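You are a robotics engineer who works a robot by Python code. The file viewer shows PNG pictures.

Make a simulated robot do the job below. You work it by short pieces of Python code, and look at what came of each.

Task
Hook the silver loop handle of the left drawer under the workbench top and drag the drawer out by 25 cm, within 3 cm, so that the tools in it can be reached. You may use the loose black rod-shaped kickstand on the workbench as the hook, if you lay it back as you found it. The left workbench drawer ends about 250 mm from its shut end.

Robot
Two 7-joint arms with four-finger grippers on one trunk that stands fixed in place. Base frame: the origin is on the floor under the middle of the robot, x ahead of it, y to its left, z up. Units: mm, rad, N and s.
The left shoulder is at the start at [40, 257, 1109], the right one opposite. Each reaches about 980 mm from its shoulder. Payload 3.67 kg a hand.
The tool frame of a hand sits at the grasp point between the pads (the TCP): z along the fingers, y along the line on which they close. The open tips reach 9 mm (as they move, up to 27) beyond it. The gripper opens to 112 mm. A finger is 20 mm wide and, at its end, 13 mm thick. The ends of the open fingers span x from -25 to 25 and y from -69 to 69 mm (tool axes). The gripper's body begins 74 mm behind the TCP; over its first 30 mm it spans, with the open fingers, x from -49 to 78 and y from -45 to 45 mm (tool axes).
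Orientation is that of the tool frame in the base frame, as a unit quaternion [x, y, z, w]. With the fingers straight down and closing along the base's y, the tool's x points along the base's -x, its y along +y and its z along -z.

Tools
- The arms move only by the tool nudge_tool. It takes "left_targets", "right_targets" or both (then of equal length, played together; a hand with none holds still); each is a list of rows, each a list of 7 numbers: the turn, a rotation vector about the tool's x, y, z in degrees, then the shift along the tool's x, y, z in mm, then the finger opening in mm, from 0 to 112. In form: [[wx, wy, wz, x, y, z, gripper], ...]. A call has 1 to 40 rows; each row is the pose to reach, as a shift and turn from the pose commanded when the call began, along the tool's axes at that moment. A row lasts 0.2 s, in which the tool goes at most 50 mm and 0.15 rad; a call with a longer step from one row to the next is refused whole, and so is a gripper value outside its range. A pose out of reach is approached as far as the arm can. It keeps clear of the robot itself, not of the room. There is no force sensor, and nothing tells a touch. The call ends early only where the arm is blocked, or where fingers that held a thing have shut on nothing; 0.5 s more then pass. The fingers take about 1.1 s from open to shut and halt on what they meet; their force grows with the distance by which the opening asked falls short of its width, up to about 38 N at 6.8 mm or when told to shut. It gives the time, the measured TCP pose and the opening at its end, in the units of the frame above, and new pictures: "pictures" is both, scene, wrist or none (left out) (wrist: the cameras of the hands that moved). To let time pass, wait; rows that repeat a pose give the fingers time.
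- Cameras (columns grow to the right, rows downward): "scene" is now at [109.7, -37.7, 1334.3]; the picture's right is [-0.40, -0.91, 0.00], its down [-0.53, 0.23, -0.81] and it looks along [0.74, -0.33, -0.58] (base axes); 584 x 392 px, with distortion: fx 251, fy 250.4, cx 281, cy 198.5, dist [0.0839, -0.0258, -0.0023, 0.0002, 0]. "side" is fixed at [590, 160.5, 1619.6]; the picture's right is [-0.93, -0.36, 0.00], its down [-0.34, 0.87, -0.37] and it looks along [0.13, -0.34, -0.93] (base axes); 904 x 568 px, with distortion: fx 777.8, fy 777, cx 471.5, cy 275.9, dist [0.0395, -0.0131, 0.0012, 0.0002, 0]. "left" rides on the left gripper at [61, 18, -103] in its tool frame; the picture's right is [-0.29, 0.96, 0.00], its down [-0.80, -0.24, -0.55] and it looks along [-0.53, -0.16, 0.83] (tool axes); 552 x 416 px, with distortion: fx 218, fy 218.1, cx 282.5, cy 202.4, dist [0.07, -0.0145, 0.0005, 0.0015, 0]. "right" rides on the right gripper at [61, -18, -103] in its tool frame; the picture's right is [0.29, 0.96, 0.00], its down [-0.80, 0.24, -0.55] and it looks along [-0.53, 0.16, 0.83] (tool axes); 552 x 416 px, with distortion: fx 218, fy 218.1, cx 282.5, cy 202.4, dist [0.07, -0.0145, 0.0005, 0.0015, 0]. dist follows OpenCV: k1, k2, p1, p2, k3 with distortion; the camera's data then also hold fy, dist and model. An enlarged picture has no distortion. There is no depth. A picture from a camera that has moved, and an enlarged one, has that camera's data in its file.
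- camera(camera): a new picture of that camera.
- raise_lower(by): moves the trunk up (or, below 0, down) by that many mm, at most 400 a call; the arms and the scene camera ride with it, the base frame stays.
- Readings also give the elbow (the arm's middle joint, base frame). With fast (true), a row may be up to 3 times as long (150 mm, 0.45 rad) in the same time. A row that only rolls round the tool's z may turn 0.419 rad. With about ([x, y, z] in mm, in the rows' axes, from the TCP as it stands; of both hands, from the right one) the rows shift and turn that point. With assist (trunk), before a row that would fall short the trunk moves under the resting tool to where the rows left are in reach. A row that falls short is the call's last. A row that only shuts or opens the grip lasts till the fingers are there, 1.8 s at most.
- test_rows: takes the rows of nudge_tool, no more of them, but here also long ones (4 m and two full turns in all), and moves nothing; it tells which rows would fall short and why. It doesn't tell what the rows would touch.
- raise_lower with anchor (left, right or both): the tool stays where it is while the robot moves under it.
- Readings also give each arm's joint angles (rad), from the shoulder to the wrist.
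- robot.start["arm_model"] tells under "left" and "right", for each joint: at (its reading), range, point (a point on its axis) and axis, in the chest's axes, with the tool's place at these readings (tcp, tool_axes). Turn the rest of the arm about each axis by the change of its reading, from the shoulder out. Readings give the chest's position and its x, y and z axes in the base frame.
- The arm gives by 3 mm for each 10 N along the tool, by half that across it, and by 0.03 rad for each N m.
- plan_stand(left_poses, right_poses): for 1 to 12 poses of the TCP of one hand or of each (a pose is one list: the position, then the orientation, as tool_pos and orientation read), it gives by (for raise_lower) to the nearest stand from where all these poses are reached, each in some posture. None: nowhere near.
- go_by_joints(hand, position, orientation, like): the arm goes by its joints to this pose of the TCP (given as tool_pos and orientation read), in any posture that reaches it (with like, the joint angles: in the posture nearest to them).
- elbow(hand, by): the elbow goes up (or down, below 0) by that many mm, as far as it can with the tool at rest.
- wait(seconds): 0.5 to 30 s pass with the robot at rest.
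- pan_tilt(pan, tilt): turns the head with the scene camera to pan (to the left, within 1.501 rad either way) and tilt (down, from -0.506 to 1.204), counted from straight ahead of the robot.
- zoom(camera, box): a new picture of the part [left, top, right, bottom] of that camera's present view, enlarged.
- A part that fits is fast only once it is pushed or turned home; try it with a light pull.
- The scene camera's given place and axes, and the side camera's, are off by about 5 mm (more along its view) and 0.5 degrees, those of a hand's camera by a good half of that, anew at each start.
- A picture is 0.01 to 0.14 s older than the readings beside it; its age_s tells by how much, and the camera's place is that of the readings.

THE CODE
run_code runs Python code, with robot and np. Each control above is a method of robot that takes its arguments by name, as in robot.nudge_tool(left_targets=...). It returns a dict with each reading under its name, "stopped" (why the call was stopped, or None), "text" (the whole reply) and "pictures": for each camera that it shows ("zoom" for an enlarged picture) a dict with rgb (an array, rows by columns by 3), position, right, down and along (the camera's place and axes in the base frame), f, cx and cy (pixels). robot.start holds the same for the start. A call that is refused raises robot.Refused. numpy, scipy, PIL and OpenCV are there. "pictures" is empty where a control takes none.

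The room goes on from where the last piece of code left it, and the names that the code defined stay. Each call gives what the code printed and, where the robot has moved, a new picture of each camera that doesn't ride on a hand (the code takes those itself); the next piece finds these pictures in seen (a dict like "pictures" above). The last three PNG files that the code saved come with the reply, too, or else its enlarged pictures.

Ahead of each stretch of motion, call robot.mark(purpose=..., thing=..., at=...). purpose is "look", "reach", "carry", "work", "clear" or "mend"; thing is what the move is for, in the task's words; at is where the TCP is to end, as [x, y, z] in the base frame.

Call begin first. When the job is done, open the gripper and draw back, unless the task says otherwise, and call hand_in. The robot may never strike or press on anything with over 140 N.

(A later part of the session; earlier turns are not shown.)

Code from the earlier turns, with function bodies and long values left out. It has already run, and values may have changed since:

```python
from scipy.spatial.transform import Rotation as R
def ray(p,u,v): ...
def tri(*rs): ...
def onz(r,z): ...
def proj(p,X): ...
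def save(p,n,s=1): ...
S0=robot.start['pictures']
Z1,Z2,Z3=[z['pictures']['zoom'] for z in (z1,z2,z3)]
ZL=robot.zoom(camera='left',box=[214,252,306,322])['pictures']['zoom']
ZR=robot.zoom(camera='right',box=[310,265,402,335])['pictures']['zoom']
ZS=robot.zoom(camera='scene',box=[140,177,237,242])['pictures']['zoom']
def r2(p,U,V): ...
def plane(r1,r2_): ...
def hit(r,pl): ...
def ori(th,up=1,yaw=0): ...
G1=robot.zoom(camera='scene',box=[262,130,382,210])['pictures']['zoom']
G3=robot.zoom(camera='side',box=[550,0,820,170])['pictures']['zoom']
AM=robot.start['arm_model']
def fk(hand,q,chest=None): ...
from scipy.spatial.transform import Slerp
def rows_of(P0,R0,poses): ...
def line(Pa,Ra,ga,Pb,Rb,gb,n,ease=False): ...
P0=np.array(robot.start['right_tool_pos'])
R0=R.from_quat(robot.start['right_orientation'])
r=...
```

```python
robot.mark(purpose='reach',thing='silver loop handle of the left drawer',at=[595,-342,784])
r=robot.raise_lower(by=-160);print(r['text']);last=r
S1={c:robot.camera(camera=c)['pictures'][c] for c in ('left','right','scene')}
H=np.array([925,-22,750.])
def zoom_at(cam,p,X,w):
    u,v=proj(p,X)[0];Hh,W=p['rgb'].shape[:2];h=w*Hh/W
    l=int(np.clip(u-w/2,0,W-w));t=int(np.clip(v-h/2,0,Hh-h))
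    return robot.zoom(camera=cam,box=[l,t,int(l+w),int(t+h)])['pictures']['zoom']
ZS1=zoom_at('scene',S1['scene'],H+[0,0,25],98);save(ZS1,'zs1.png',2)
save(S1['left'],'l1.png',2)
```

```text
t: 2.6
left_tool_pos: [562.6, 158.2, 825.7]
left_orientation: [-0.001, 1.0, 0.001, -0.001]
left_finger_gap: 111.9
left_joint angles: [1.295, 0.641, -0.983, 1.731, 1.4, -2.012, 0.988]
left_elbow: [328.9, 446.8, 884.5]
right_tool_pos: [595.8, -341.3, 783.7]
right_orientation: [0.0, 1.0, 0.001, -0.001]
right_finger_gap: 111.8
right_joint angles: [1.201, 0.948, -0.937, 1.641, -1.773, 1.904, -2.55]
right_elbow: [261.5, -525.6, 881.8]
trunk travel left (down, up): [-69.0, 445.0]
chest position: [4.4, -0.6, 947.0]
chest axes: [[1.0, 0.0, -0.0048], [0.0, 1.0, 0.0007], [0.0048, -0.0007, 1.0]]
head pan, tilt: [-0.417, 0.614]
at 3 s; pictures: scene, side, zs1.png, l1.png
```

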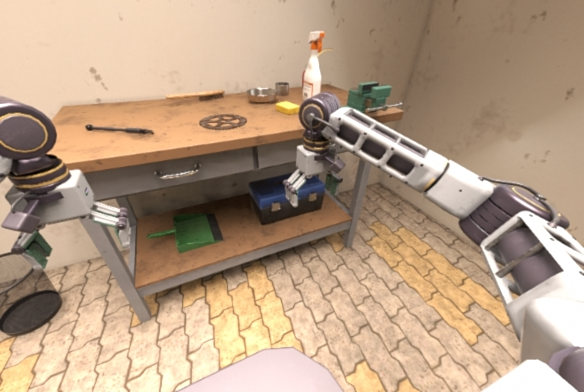

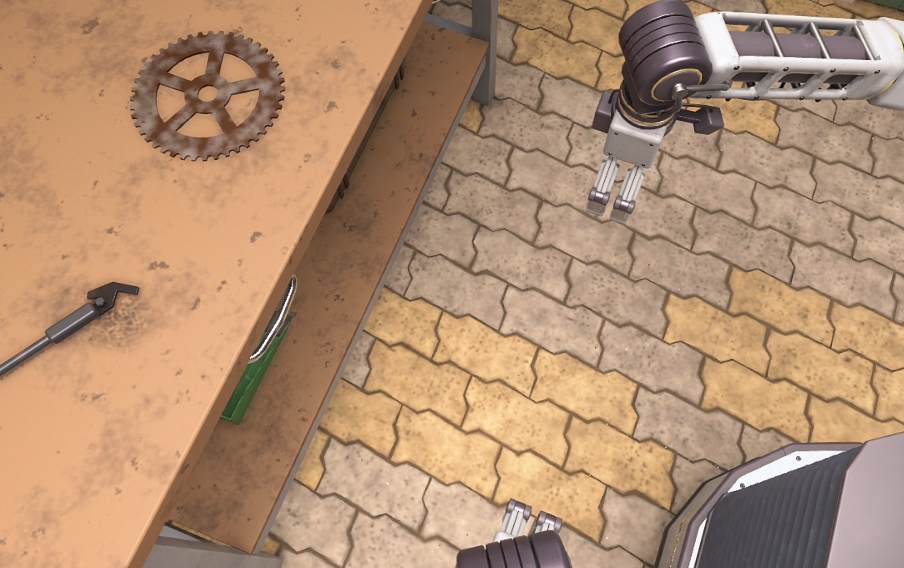

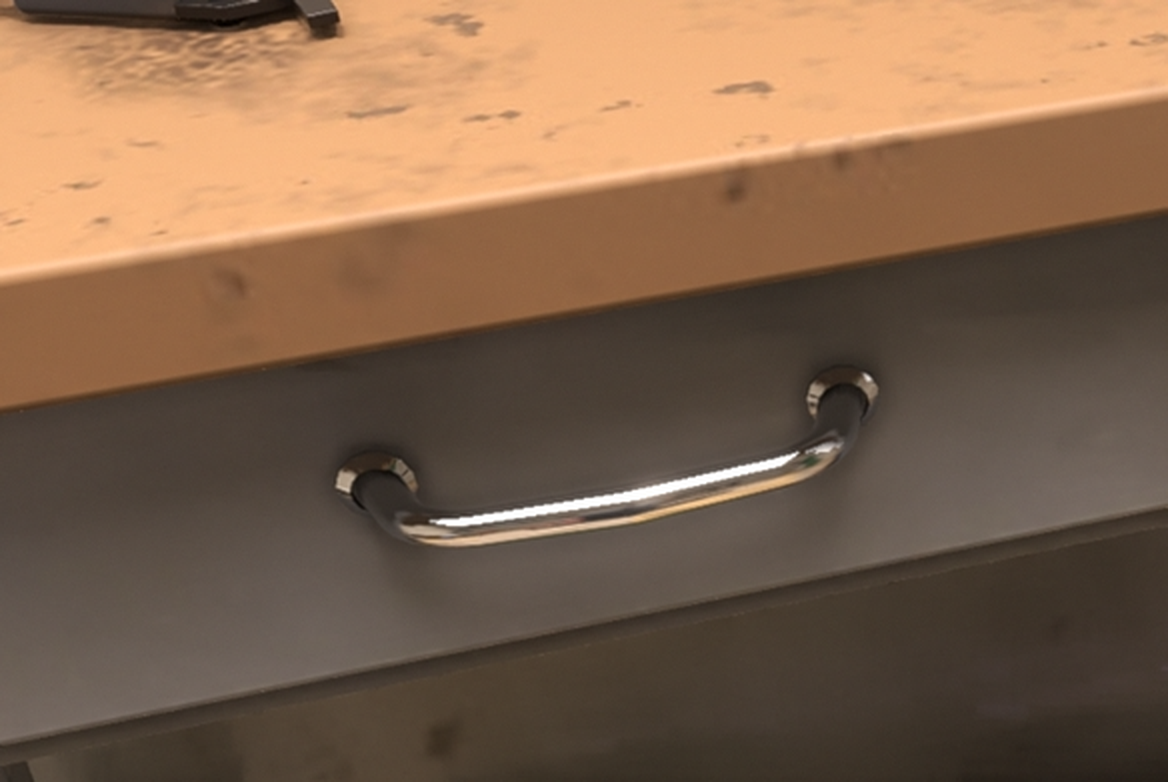

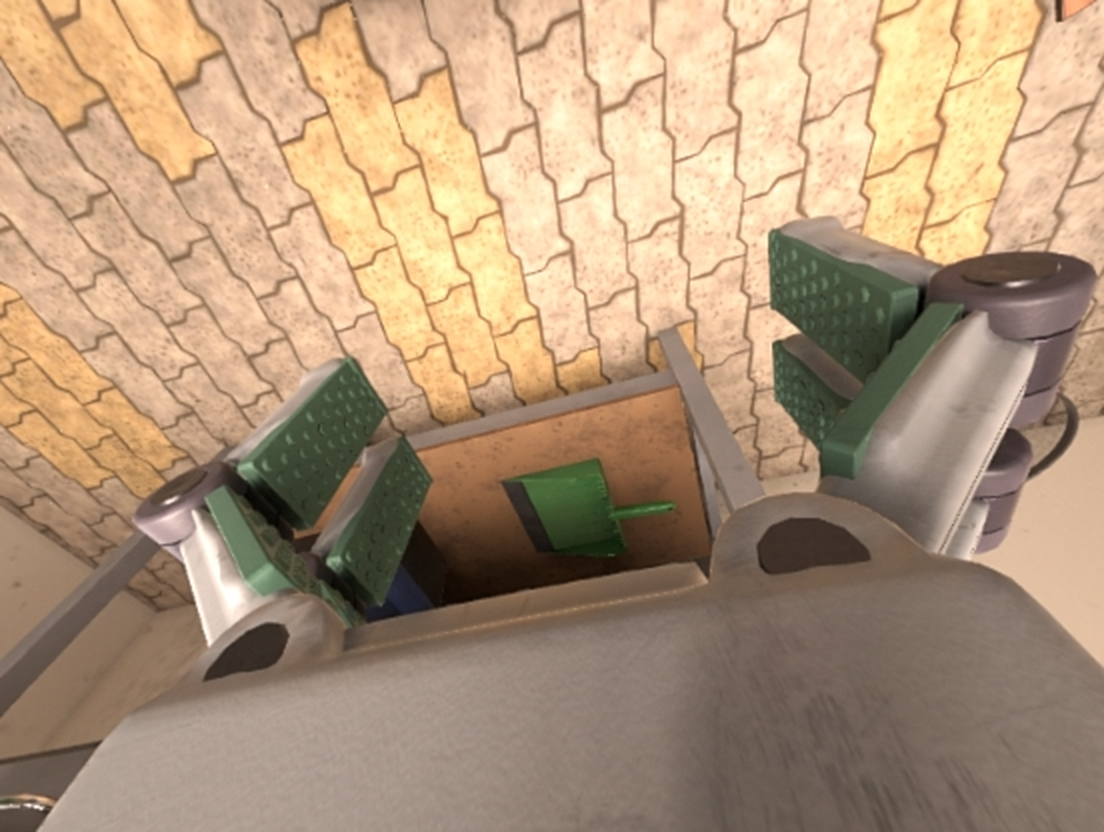

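```python
print(tri(r2(ZS,365,407),r2(ZS1,377,483)),tri(r2(ZS,779,309),r2(ZS1,843,396)),tri(r2(ZS,596,430),r2(ZS1,640,502)))
print(tri(r2(ZL,838,402),r2(ZS1,377,483)),tri(r2(ZL,264,511),r2(ZR,412,476),r2(ZS1,843,396)),tri(ray(Z2,466,272),r2(ZS1,640,502)))
print('spots',tri(r2(ZS,694,175),r2(ZS1,736,190)),tri(r2(ZS,703,67),r2(ZS1,750,89)))
def cur(r): return np.array(r['right_tool_pos']),R.from_quat(r['right_orientation'])
Pc,Rc=cur(last);Rg=ori(35,1)
pre=np.array([815,-22,800.])
print((Rc.inv()*Rg).magnitude())
A=line(Pc,Rc,112,pre,Rg,34,16,True)
ps=A+line(pre,Rg,34,[920,-22,745],Rg,34,4)+line([920,-22,745],Rg,34,[655,-22,750],Rg,34,10)+line([655,-22,750],Rg,34,[615,-22,778],Rg,34,2)+line([615,-22,778],Rg,34,[570,-90,830],Rg,34,3)
print(robot.test_rows(right_targets=rows_of(Pc,Rc,ps))['text'])
```

```text
(array([956.55902274,  36.42471586, 745.24346314]), [0.2, 0.2]) (array([956.98066394, -91.55384296, 744.93391075]), [0.2, 0.2]) (array([914.81108234, -29.0273267 , 745.78960325]), [1.1, 1.1])
(array([979.15460988,  38.71049519, 732.92855525]), [1.0, 1.0]) (array([956.45089517, -86.56715537, 747.58088986]), [3.3, 2.8, 5.5]) (array([905.21434887, -26.60206711, 749.61074155]), [3.8, 3.8])
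spots (array([902.27173932, -72.50601478, 836.61756923]), [0.2, 0.2]) (array([946.82297032, -83.88444744, 845.68323391]), [0.1, 0.1])
1.7856590963609456
every row is in reach
at 3 s; pictures: scene, side
```

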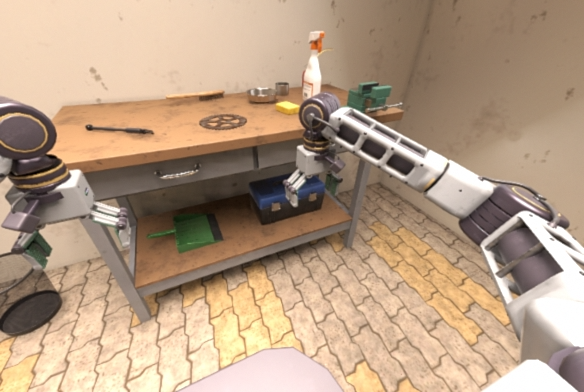

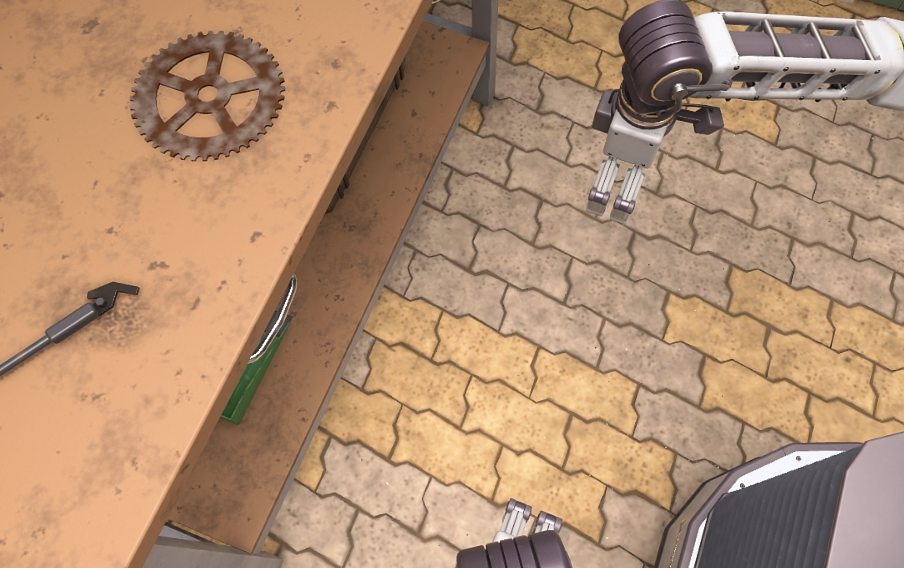

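```python
pre=np.array([825,-25,798.])
A=line(Pc,Rc,112,pre,Rg,34,16,True)
robot.mark(purpose='reach',thing='silver loop handle of the left drawer',at=list(pre))
last=robot.nudge_tool(right_targets=rows_of(Pc,Rc,A),pictures='wrist');print(last['text'])
W1=last['pictures']['right'];save(W1,'w1.png',2)
ZW1=zoom_at('right',W1,H,260);save(ZW1,'zw1.png',2)
ZD1=robot.zoom(camera='side',box=[210,240,450,400])['pictures']['zoom'];save(ZD1,'zd1.png')
```

```text
t: 6.8
left_tool_pos: [563.3, 160.6, 823.7]
left_orientation: [-0.001, 1.0, 0.0, -0.001]
left_finger_gap: 111.9
left_joint angles: [1.293, 0.642, -0.983, 1.735, 1.398, -2.011, 0.988]
left_elbow: [334.6, 445.8, 883.2]
right_tool_pos: [824.7, -25.2, 796.9]
right_orientation: [0.625, 0.628, 0.328, 0.328]
right_finger_gap: 33.9
right_joint angles: [1.297, 0.276, -1.213, 1.281, -2.702, 1.176, -0.555]
right_elbow: [376.4, -321.0, 864.4]
right joints allow a turn about the tool's z of: [3.665, -2.967]
trunk travel left (down, up): [-69.0, 445.0]
chest position: [4.9, 0.4, 948.2]
chest axes: [[1.0, 0.0, -0.0055], [0.0, 1.0, -0.0006], [0.0055, 0.0006, 1.0]]
head pan, tilt: [-0.417, 0.614]
at 7 s; pictures: scene, side, w1.png, zw1.png, zd1.png
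```

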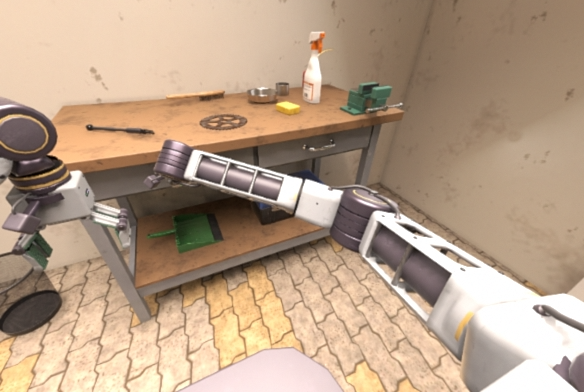

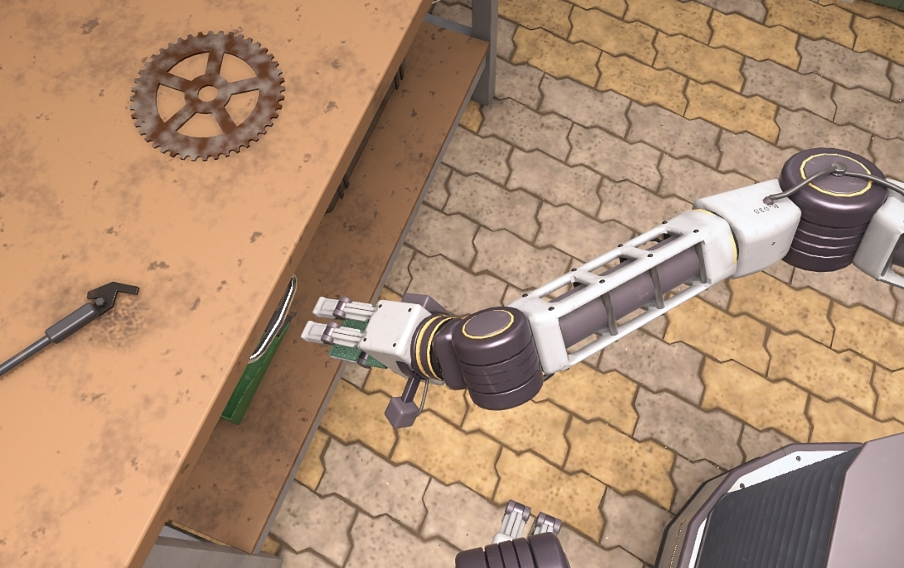

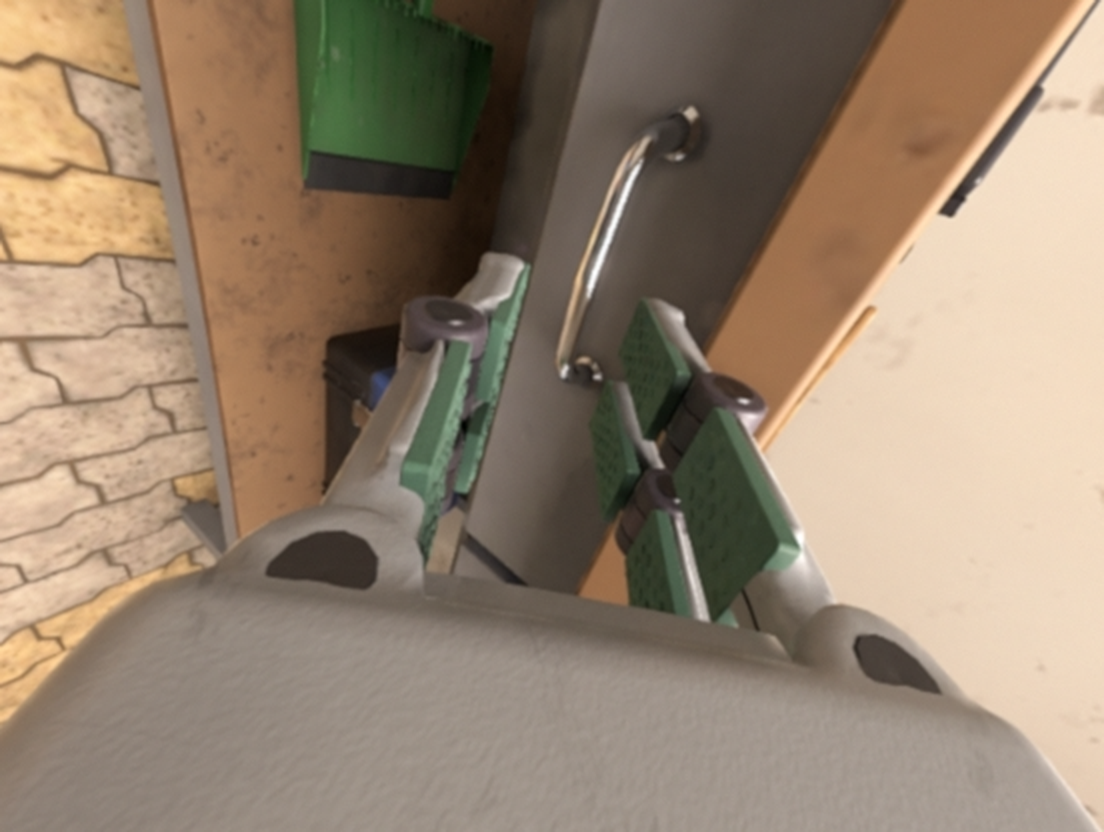

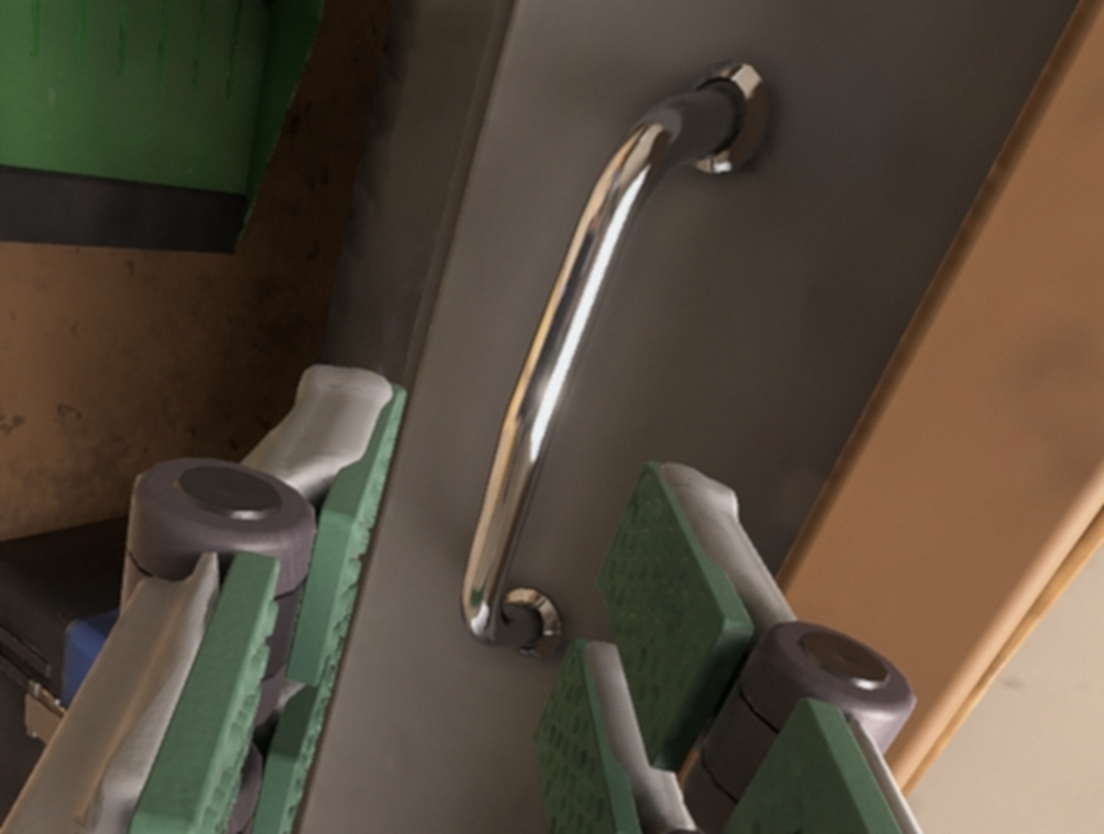

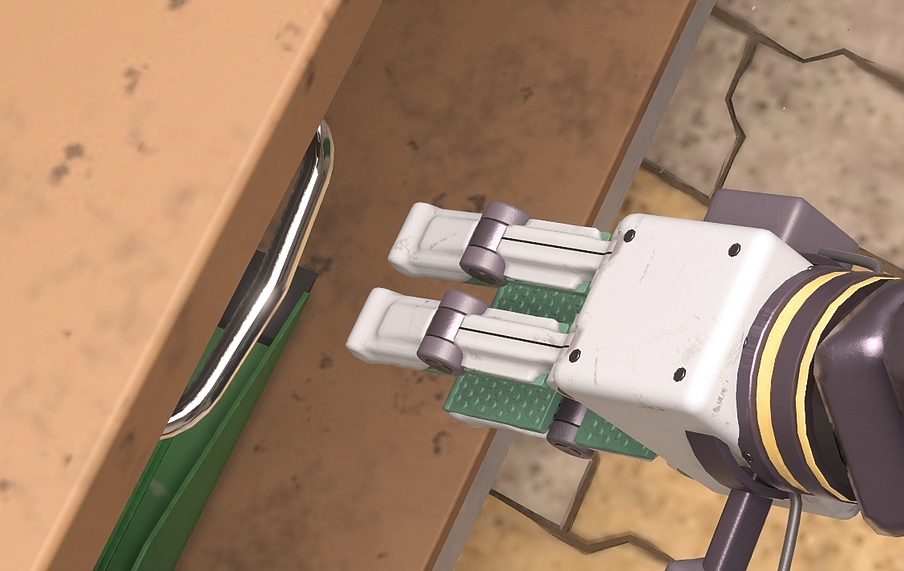

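```python
Pm,Rm=cur(last)
for p,uv,UV in (([26,29,-23.2],(436,362),(845,660)),([26,-29,-23.2],(567,446),(230,490)),([25,17,27],None,(652,462)),([25,-17,27],(444,408),(405,390))):
    X=Pm+Rm.apply(p)
    if uv:
        o,d=ray(ZD1,*uv);print('side err',(X-(o+d*((X-o)@d))).round(1))
    o,d=r2(ZW1,*UV);print('wrist err',(X-(o+d*((X-o)@d))).round(1))
X=Pm+Rm.apply([26,29,-23.2]);o,d=ray(ZD1,436,362);dS=X-(o+d*((X-o)@d))
def rs(p,u,v):
    o,d=ray(p,u,v);return o+dS,d
print('mid',tri(rs(Z2,466,272),r2(ZW1,530,415)))
print('footL',tri(r2(ZW1,727,118),r2(ZS,365,407),r2(ZS1,377,483)),'footR',tri(r2(ZW1,530,622),r2(ZR,412,476)))
pl=plane(rs(Z2,567,0),rs(Z2,279,568))
for U,V in [(1080,0),(778,578)]: print('top lower edge',hit(r2(ZW1,U,V),pl))
pl=plane(rs(Z2,513,0),rs(Z2,222,568))
for U,V in [(1088,0),(757,432)]: print('top edge',hit(r2(W1,U,V),pl))
for x in (950,955,960): print([hit(r2(ZW1,*uv),(np.array([1.,0,0]),x)).round(1) for uv in ((727,118),(530,622))])
print('edge dir',onz(rs(S0['side'],424,0),850),onz(rs(S0['side'],128,566),850))
```

```text
side err [3.7 3.9 0.3]
wrist err [ 0.5  1.7 -2.9]
side err [6.  4.  0.6]
wrist err [ 0.8  2.  -0.5]
wrist err [-0.3  2.5 -3. ]
side err [8.  4.1 1.5]
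wrist err [ 0.3  3.  -1.2]
mid (array([906.9826135 , -19.34707943, 752.27096999]), [1.0, 1.0])
footL (array([949.4325255 ,  37.52988106, 750.52079913]), [3.9, 1.6, 2.5]) footR (array([951.77489194, -86.71696561, 750.97543039]), [0.6, 0.6])
top lower edge [894.0778688   64.08080947 815.01506234]
top lower edge [894.24978684 -21.93391376 815.4479035 ]
top edge [894.77537663  82.92882109 850.49493119]
top edge [896.81302883 -40.76801125 847.01160807]
[array([950. ,  41. , 752.2]), array([950., -86., 751.])]
[array([955. ,  41.2, 750.2]), array([955. , -88.8, 749. ])]
[array([960. ,  41.3, 748.1]), array([960. , -91.5, 746.9])]
edge dir [ 892.34808187 -437.07421905  850.        ] [893.56176209 263.48515532 850.        ]
at 7 s; pictures: none, as the robot has not moved
```

```python
BAR=np.array([909,-22,750.])
G=BAR+Rg.apply([0,-1,-3]);print(G)
robot.mark(purpose='reach',thing='silver loop handle of the left drawer',at=list(G))
last=robot.nudge_tool(right_targets=rows_of(pre,Rg,line(pre,Rg,34,G,Rg,34,7,True)),pictures='wrist');print(last['text'])
W2=last['pictures']['right'];save(W2,'w2.png',2)
ZD2=robot.zoom(camera='side',box=[210,240,450,400])['pictures']['zoom'];save(ZD2,'zd2.png')
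print(proj(W2,BAR)*2,proj(W2,[[952,41,751],[952,-87,751]])*2)
```

```text
[905.96896743 -22.         750.90157726]
t: 8.7
left_tool_pos: [563.3, 160.7, 823.8]
left_orientation: [0.0, 1.0, 0.0, -0.001]
left_finger_gap: 111.9
left_joint angles: [1.293, 0.642, -0.983, 1.735, 1.398, -2.011, 0.988]
left_elbow: [334.6, 445.8, 883.2]
right_tool_pos: [904.0, -20.7, 751.5]
right_orientation: [0.626, 0.629, 0.326, 0.327]
right_finger_gap: 33.9
right_joint angles: [1.386, 0.072, -1.358, 0.775, -2.58, 0.881, -0.616]
right_elbow: [389.3, -250.3, 888.1]
right joints allow a turn about the tool's z of: [3.665, -2.618]
trunk travel left (down, up): [-69.0, 445.0]
chest position: [5.2, 0.7, 947.7]
chest axes: [[1.0, -0.0001, -0.0058], [0.0, 1.0, -0.0009], [0.0058, 0.0009, 1.0]]
head pan, tilt: [-0.417, 0.614]
[[565.66300341 386.14213509]] [[719.90231272 157.25035009]
 [578.23883012 480.76915651]]
at 9 s; pictures: scene, side, w2.png, zd2.png
```

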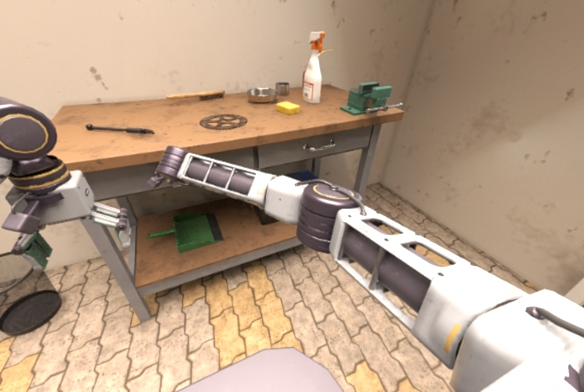

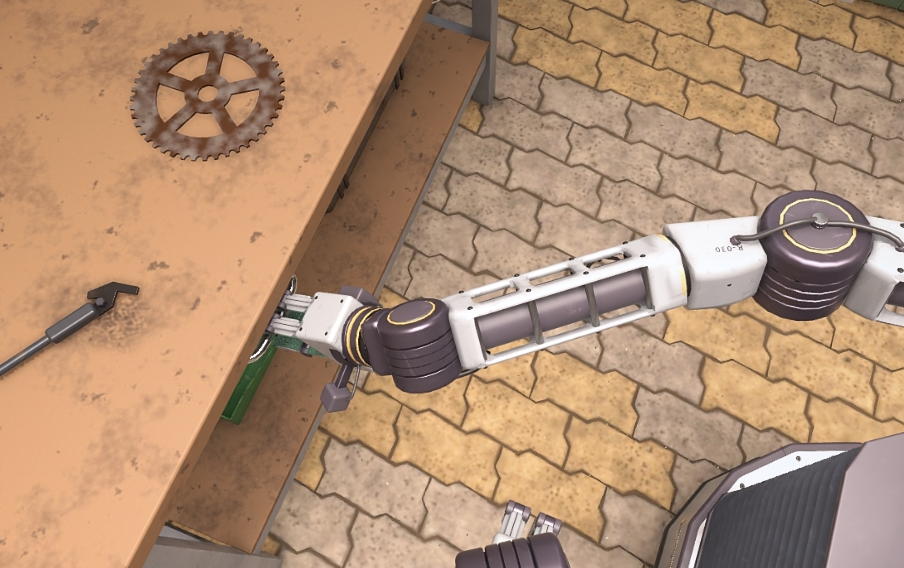

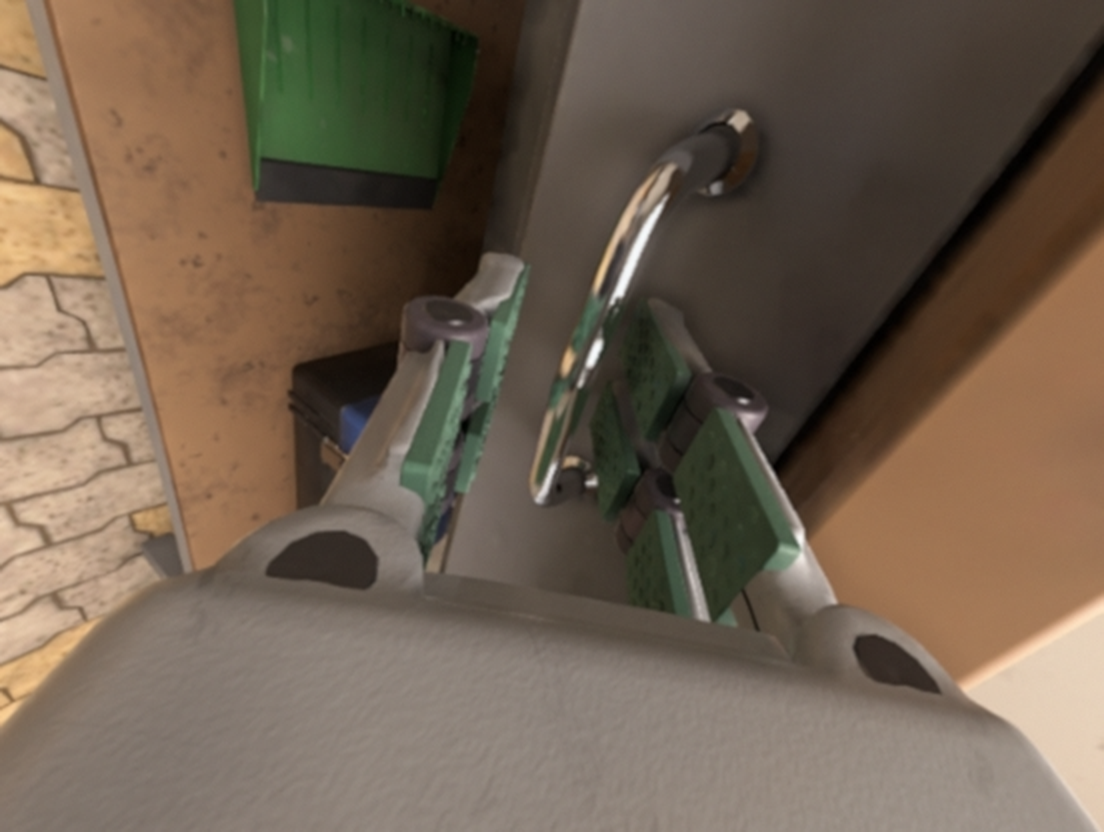

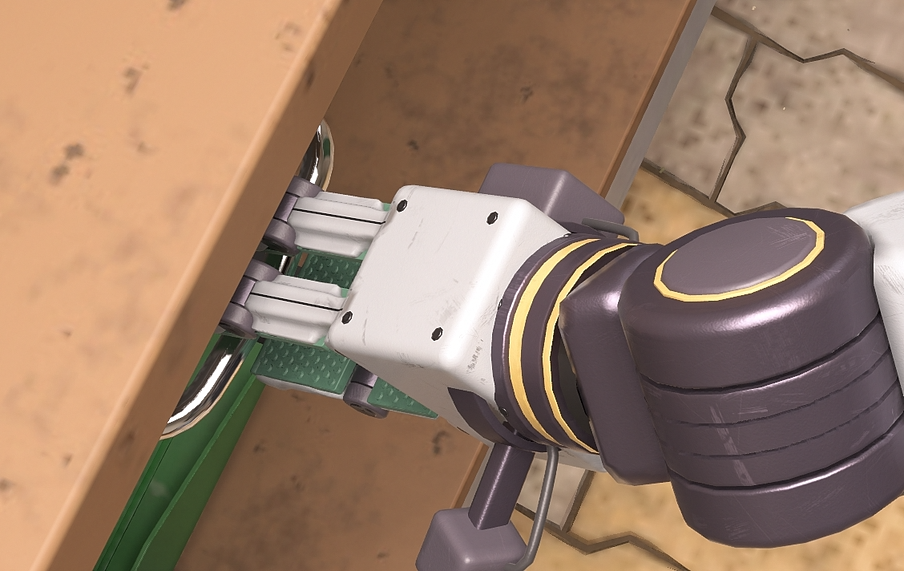

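```python
G2p=G+Rg.apply([0,2.5,3])
robot.mark(purpose='reach',thing='silver loop handle of the left drawer',at=list(G2p))
last=robot.nudge_tool(right_targets=rows_of(G,Rg,[(G2p,Rg,22),(G2p,Rg,0)]),pictures='wrist');print(last['text'])
W3=last['pictures']['right'];save(W3,'w3.png',2);Pgrip=cur(last)[0]
print(robot.test_rows(right_targets=rows_of(G2p,Rg,line(G2p,Rg,0,G2p+[-250,0,0],Rg,0,16,True)))['text'])
```

```text
t: 9.3
left_tool_pos: [563.3, 160.7, 823.7]
left_orientation: [-0.001, 1.0, 0.0, -0.001]
left_finger_gap: 111.9
left_joint angles: [1.293, 0.642, -0.983, 1.735, 1.398, -2.011, 0.988]
left_elbow: [334.6, 445.8, 883.2]
right_tool_pos: [909.1, -22.1, 752.4]
right_orientation: [0.627, 0.627, 0.326, 0.327]
right_finger_gap: 11.8
right_joint angles: [1.391, 0.051, -1.354, 0.731, -2.569, 0.866, -0.635]
right_elbow: [387.9, -245.4, 890.9]
right joints allow a turn about the tool's z of: [3.84, -2.618]
trunk travel left (down, up): [-69.0, 445.0]
chest position: [5.1, 0.6, 947.7]
chest axes: [[1.0, 0.0, -0.0057], [0.0, 1.0, -0.0008], [0.0057, 0.0008, 1.0]]
head pan, tilt: [-0.417, 0.614]
every row is in reach
at 9 s; pictures: scene, side, w3.png
```

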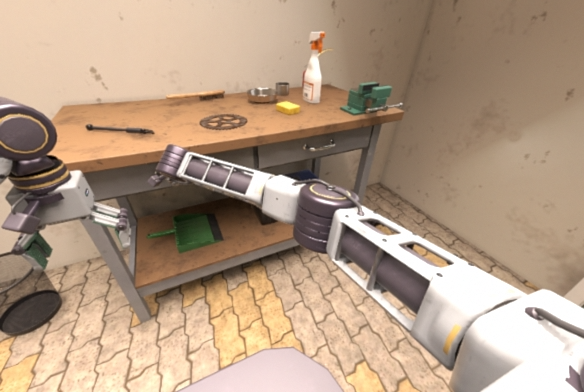

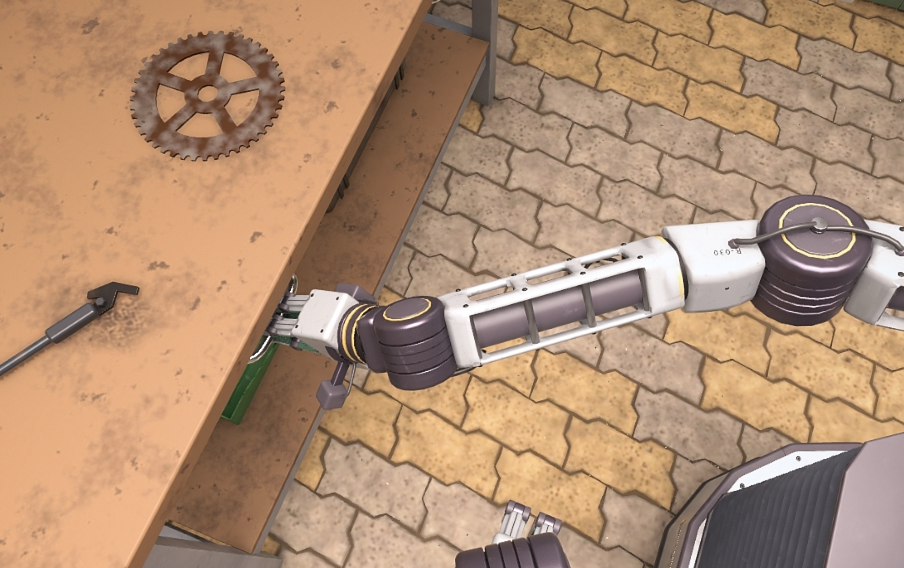

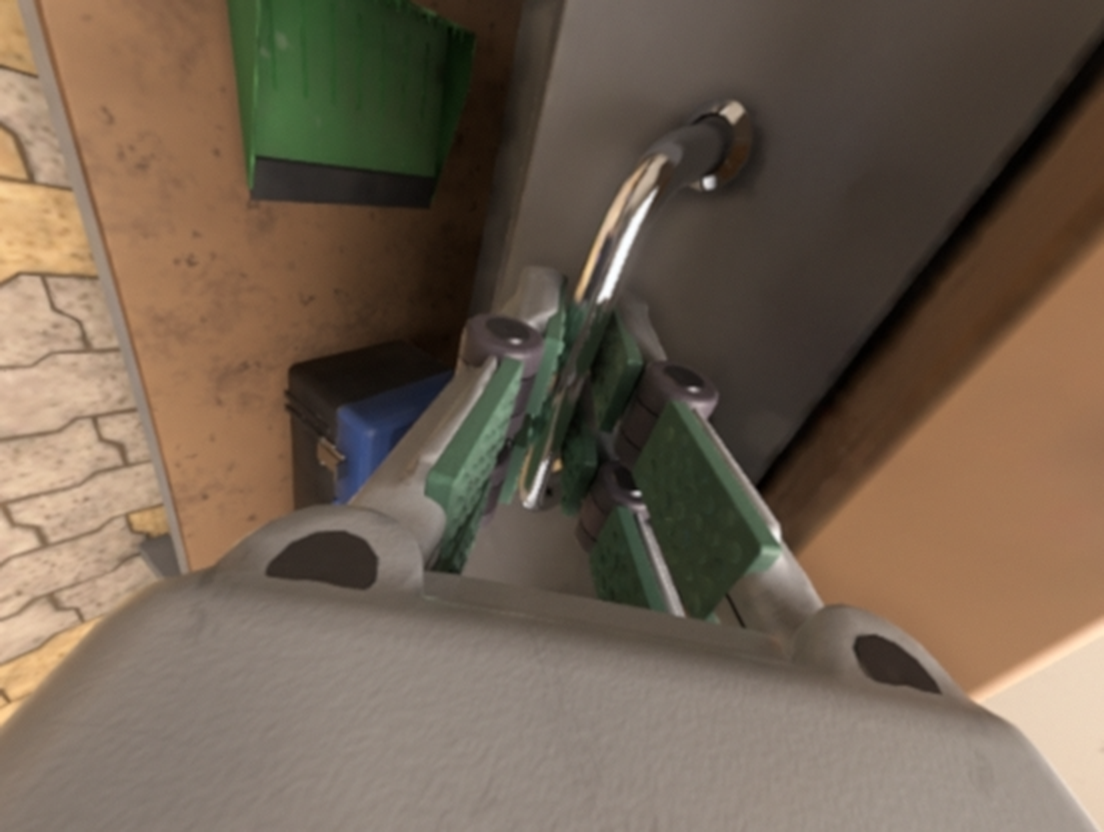

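```python
E=G2p+[-250,0,0]
n=20;ps=[]
for i in range(1,n+1):
    t=i/n;s=0.2*t+0.8*(3*t*t-2*t**3);ps.append((G2p+(E-G2p)*s,Rg,0))
robot.mark(purpose='work',thing='left drawer, by its silver loop handle',at=list(E))
last=robot.nudge_tool(right_targets=rows_of(G2p,Rg,ps),pictures='wrist');print(last['text'],last['stopped'])
W4=last['pictures']['right'];save(W4,'w4.png',2);print(cur(last)[0]-Pgrip)
```

```text
t: 13.7
left_tool_pos: [563.3, 160.4, 823.7]
left_orientation: [-0.001, 1.0, 0.0, -0.001]
left_finger_gap: 111.9
left_joint angles: [1.293, 0.642, -0.983, 1.733, 1.398, -2.011, 0.988]
left_elbow: [329.8, 446.0, 882.4]
right_tool_pos: [659.5, -21.8, 750.8]
right_orientation: [0.626, 0.626, 0.327, 0.329]
right_finger_gap: 11.8
right_joint angles: [1.269, 0.517, -1.415, 1.88, -2.765, 1.424, -0.204]
right_elbow: [347.9, -404.0, 857.8]
right joints allow a turn about the tool's z of: [3.316, -3.665]
trunk travel left (down, up): [-69.0, 445.0]
chest position: [4.6, 0.2, 947.7]
chest axes: [[1.0, 0.0001, -0.0052], [-0.0001, 1.0, -0.0004], [0.0052, 0.0004, 1.0]]
head pan, tilt: [-0.417, 0.614] None
[-249.6    0.3   -1.6]
at 14 s; pictures: scene, side, w4.png
```

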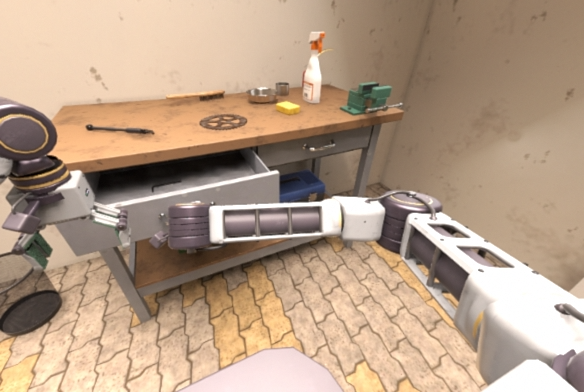

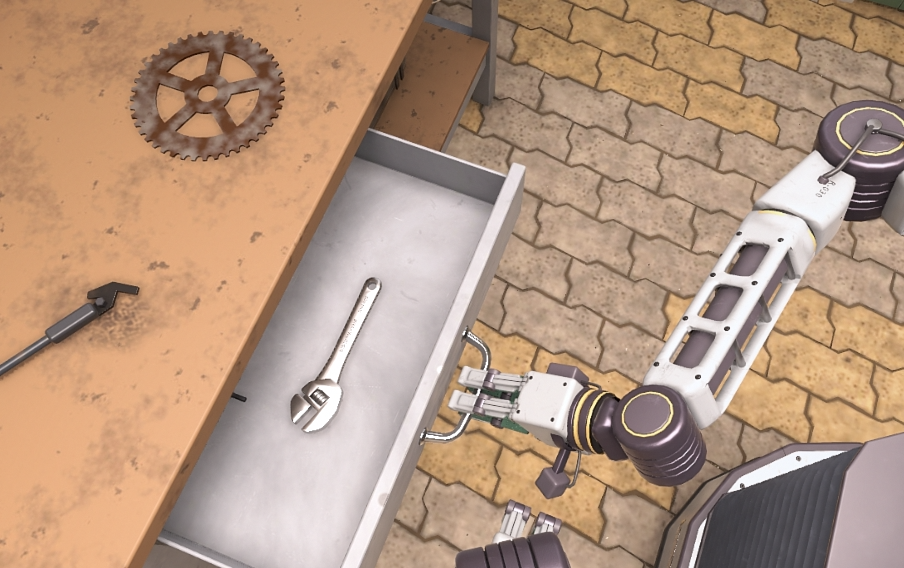

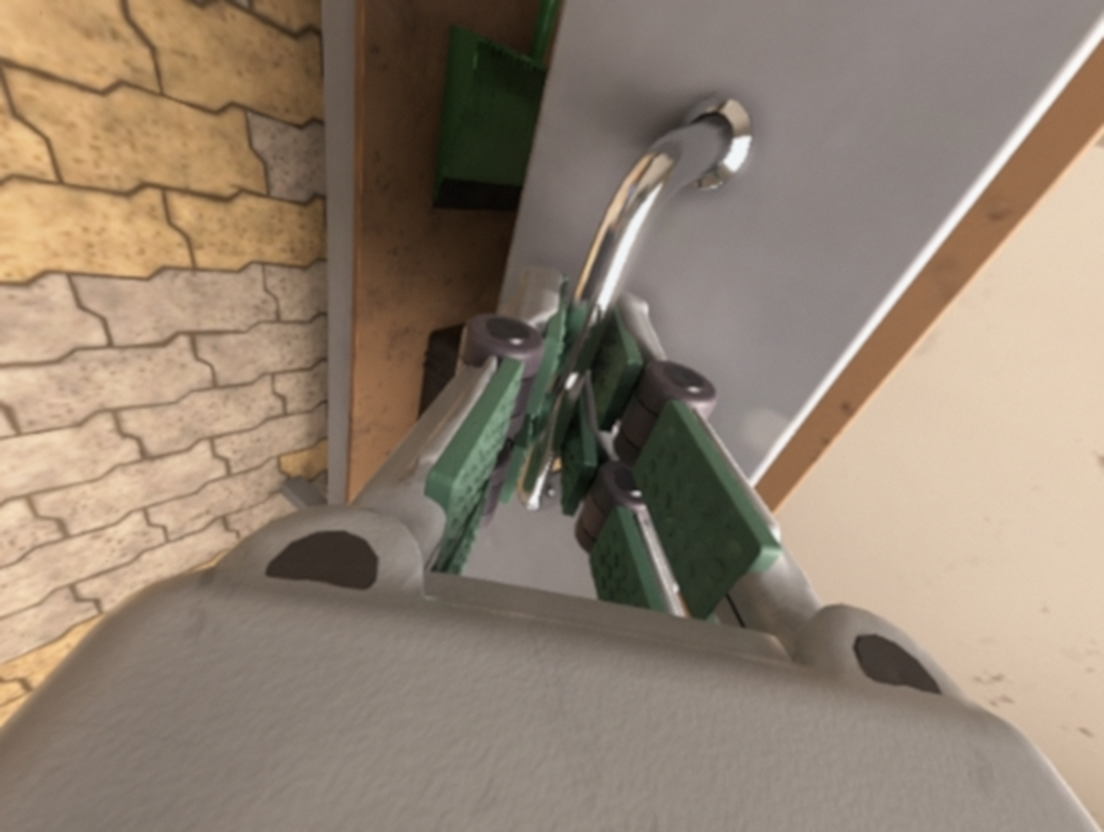

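```python
b=lambda s,dy=0:E+Rg.apply([0,0,-s])+[0,dy,0]
ps=[(E,Rg,28),(b(10),Rg,28),(b(27,-1),Rg,34),(b(48,-8),Rg,45),(b(70,-25),Rg,65),(b(88,-48),Rg,85),(b(100,-68),Rg,100),(b(105,-78),Rg,112)]
rows=rows_of(E,Rg,ps);t=robot.test_rows(right_targets=rows)['text'];print(t)
if t.startswith('every'):
    robot.mark(purpose='clear',thing='silver loop handle of the left drawer',at=list(ps[-1][0]))
    last=robot.nudge_tool(right_targets=rows,pictures='wrist');print(last['text'],last['stopped'])
    W5=last['pictures']['right']
    ZD5=robot.zoom(camera='side',box=[350,300,590,460])['pictures']['zoom'];save(ZD5,'zd5.png');save(W5,'w5.png',2)
    m0=onz(ray(Z2,466,272),751);print(m0,proj(ZD5,m0+[-250,0,0]),proj(W5,[[702,41,751],[702,-87,751]])*2)
```

```text
every row is in reach
t: 16.0
left_tool_pos: [563.4, 160.1, 823.7]
left_orientation: [-0.001, 1.0, 0.001, -0.001]
left_finger_gap: 111.9
left_joint angles: [1.293, 0.641, -0.984, 1.731, 1.398, -2.011, 0.986]
left_elbow: [329.8, 447.2, 879.1]
right_tool_pos: [572.3, -102.2, 812.2]
right_orientation: [0.625, 0.629, 0.326, 0.328]
right_finger_gap: 112.0
right_joint angles: [1.292, 0.805, -1.319, 2.267, -2.642, 1.546, -0.218]
right_elbow: [297.7, -488.0, 885.3]
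right joints allow a turn about the tool's z of: [3.491, -3.665]
trunk travel left (down, up): [-69.0, 445.0]
chest position: [4.4, 1.1, 947.0]
chest axes: [[1.0, 0.0001, -0.0047], [-0.0001, 1.0, 0.0], [0.0047, 0.0, 1.0]]
head pan, tilt: [-0.417, 0.614] None
[903.82337077 -22.47931965 751.        ] [[480.63417477 350.99219404]] [[ 745.89271959 -127.68756122]
 [ 615.39558886  238.17459126]]
at 16 s; pictures: scene, side, zd5.png, w5.png
```

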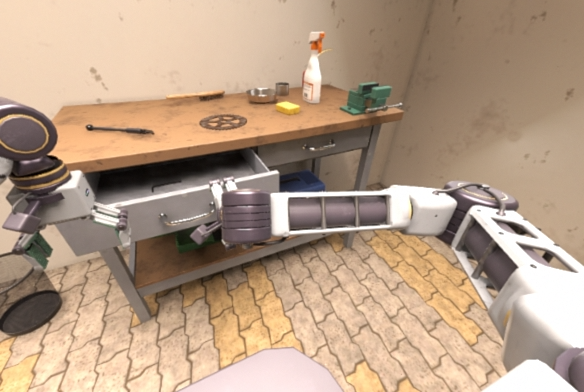

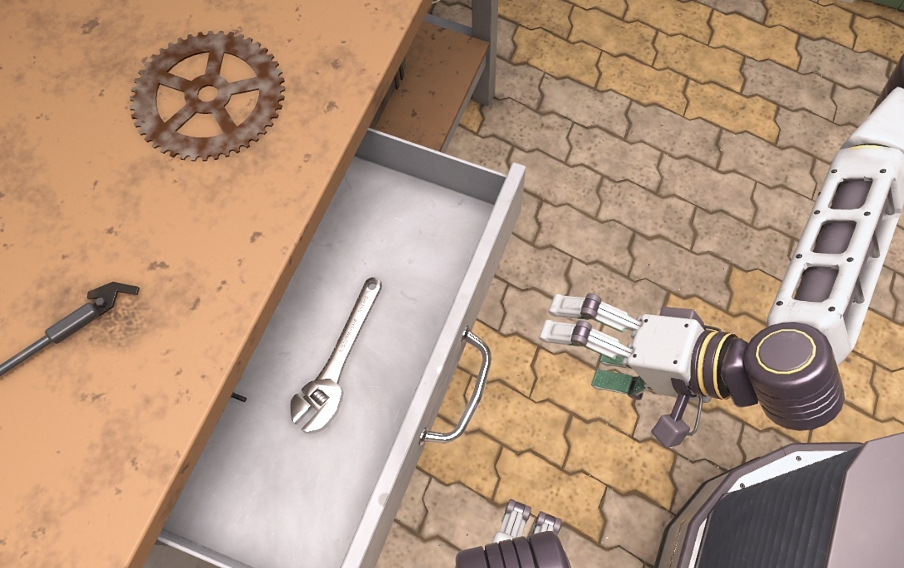

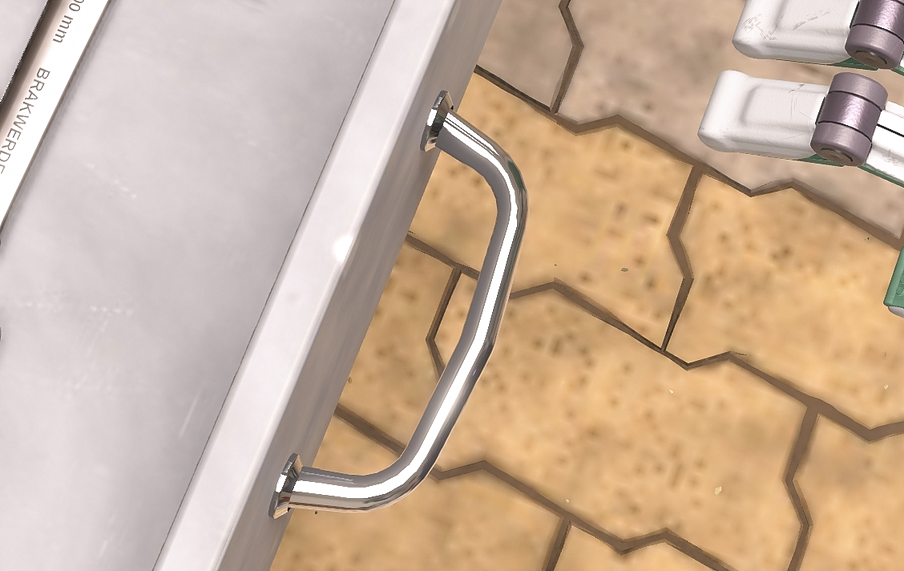

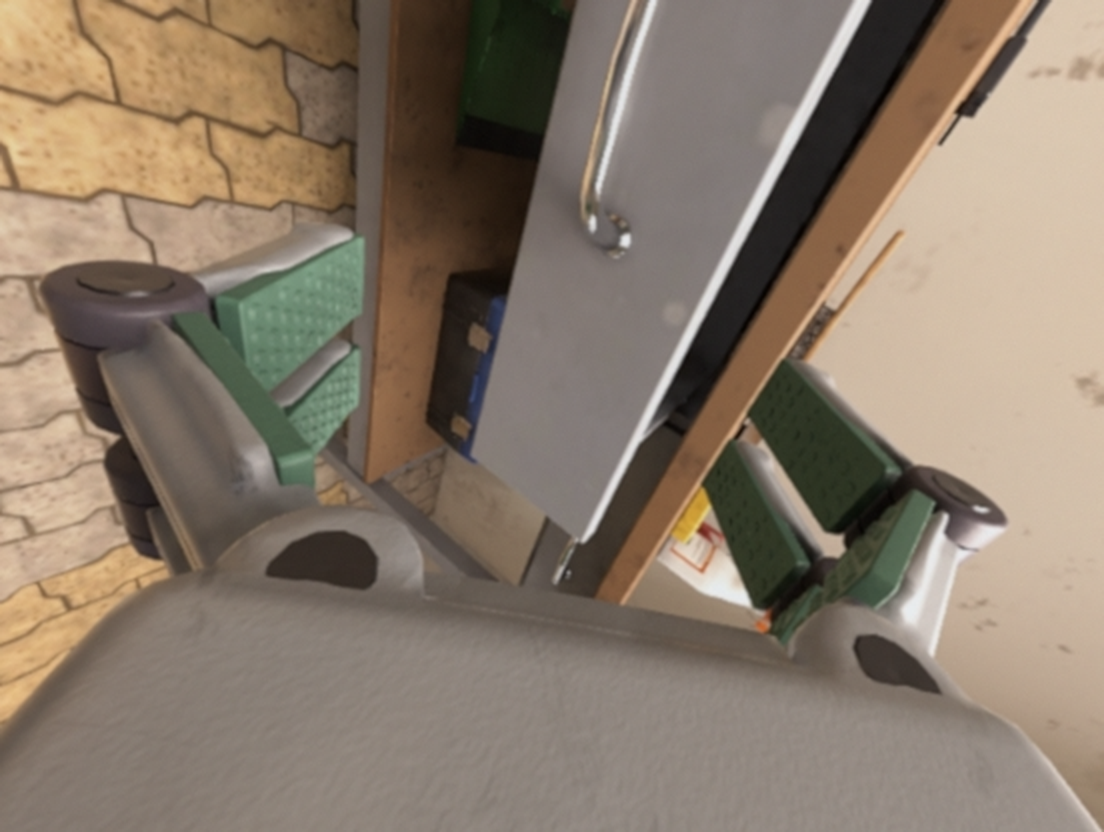

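Request:
hand_in()

```text
Handed in.
```

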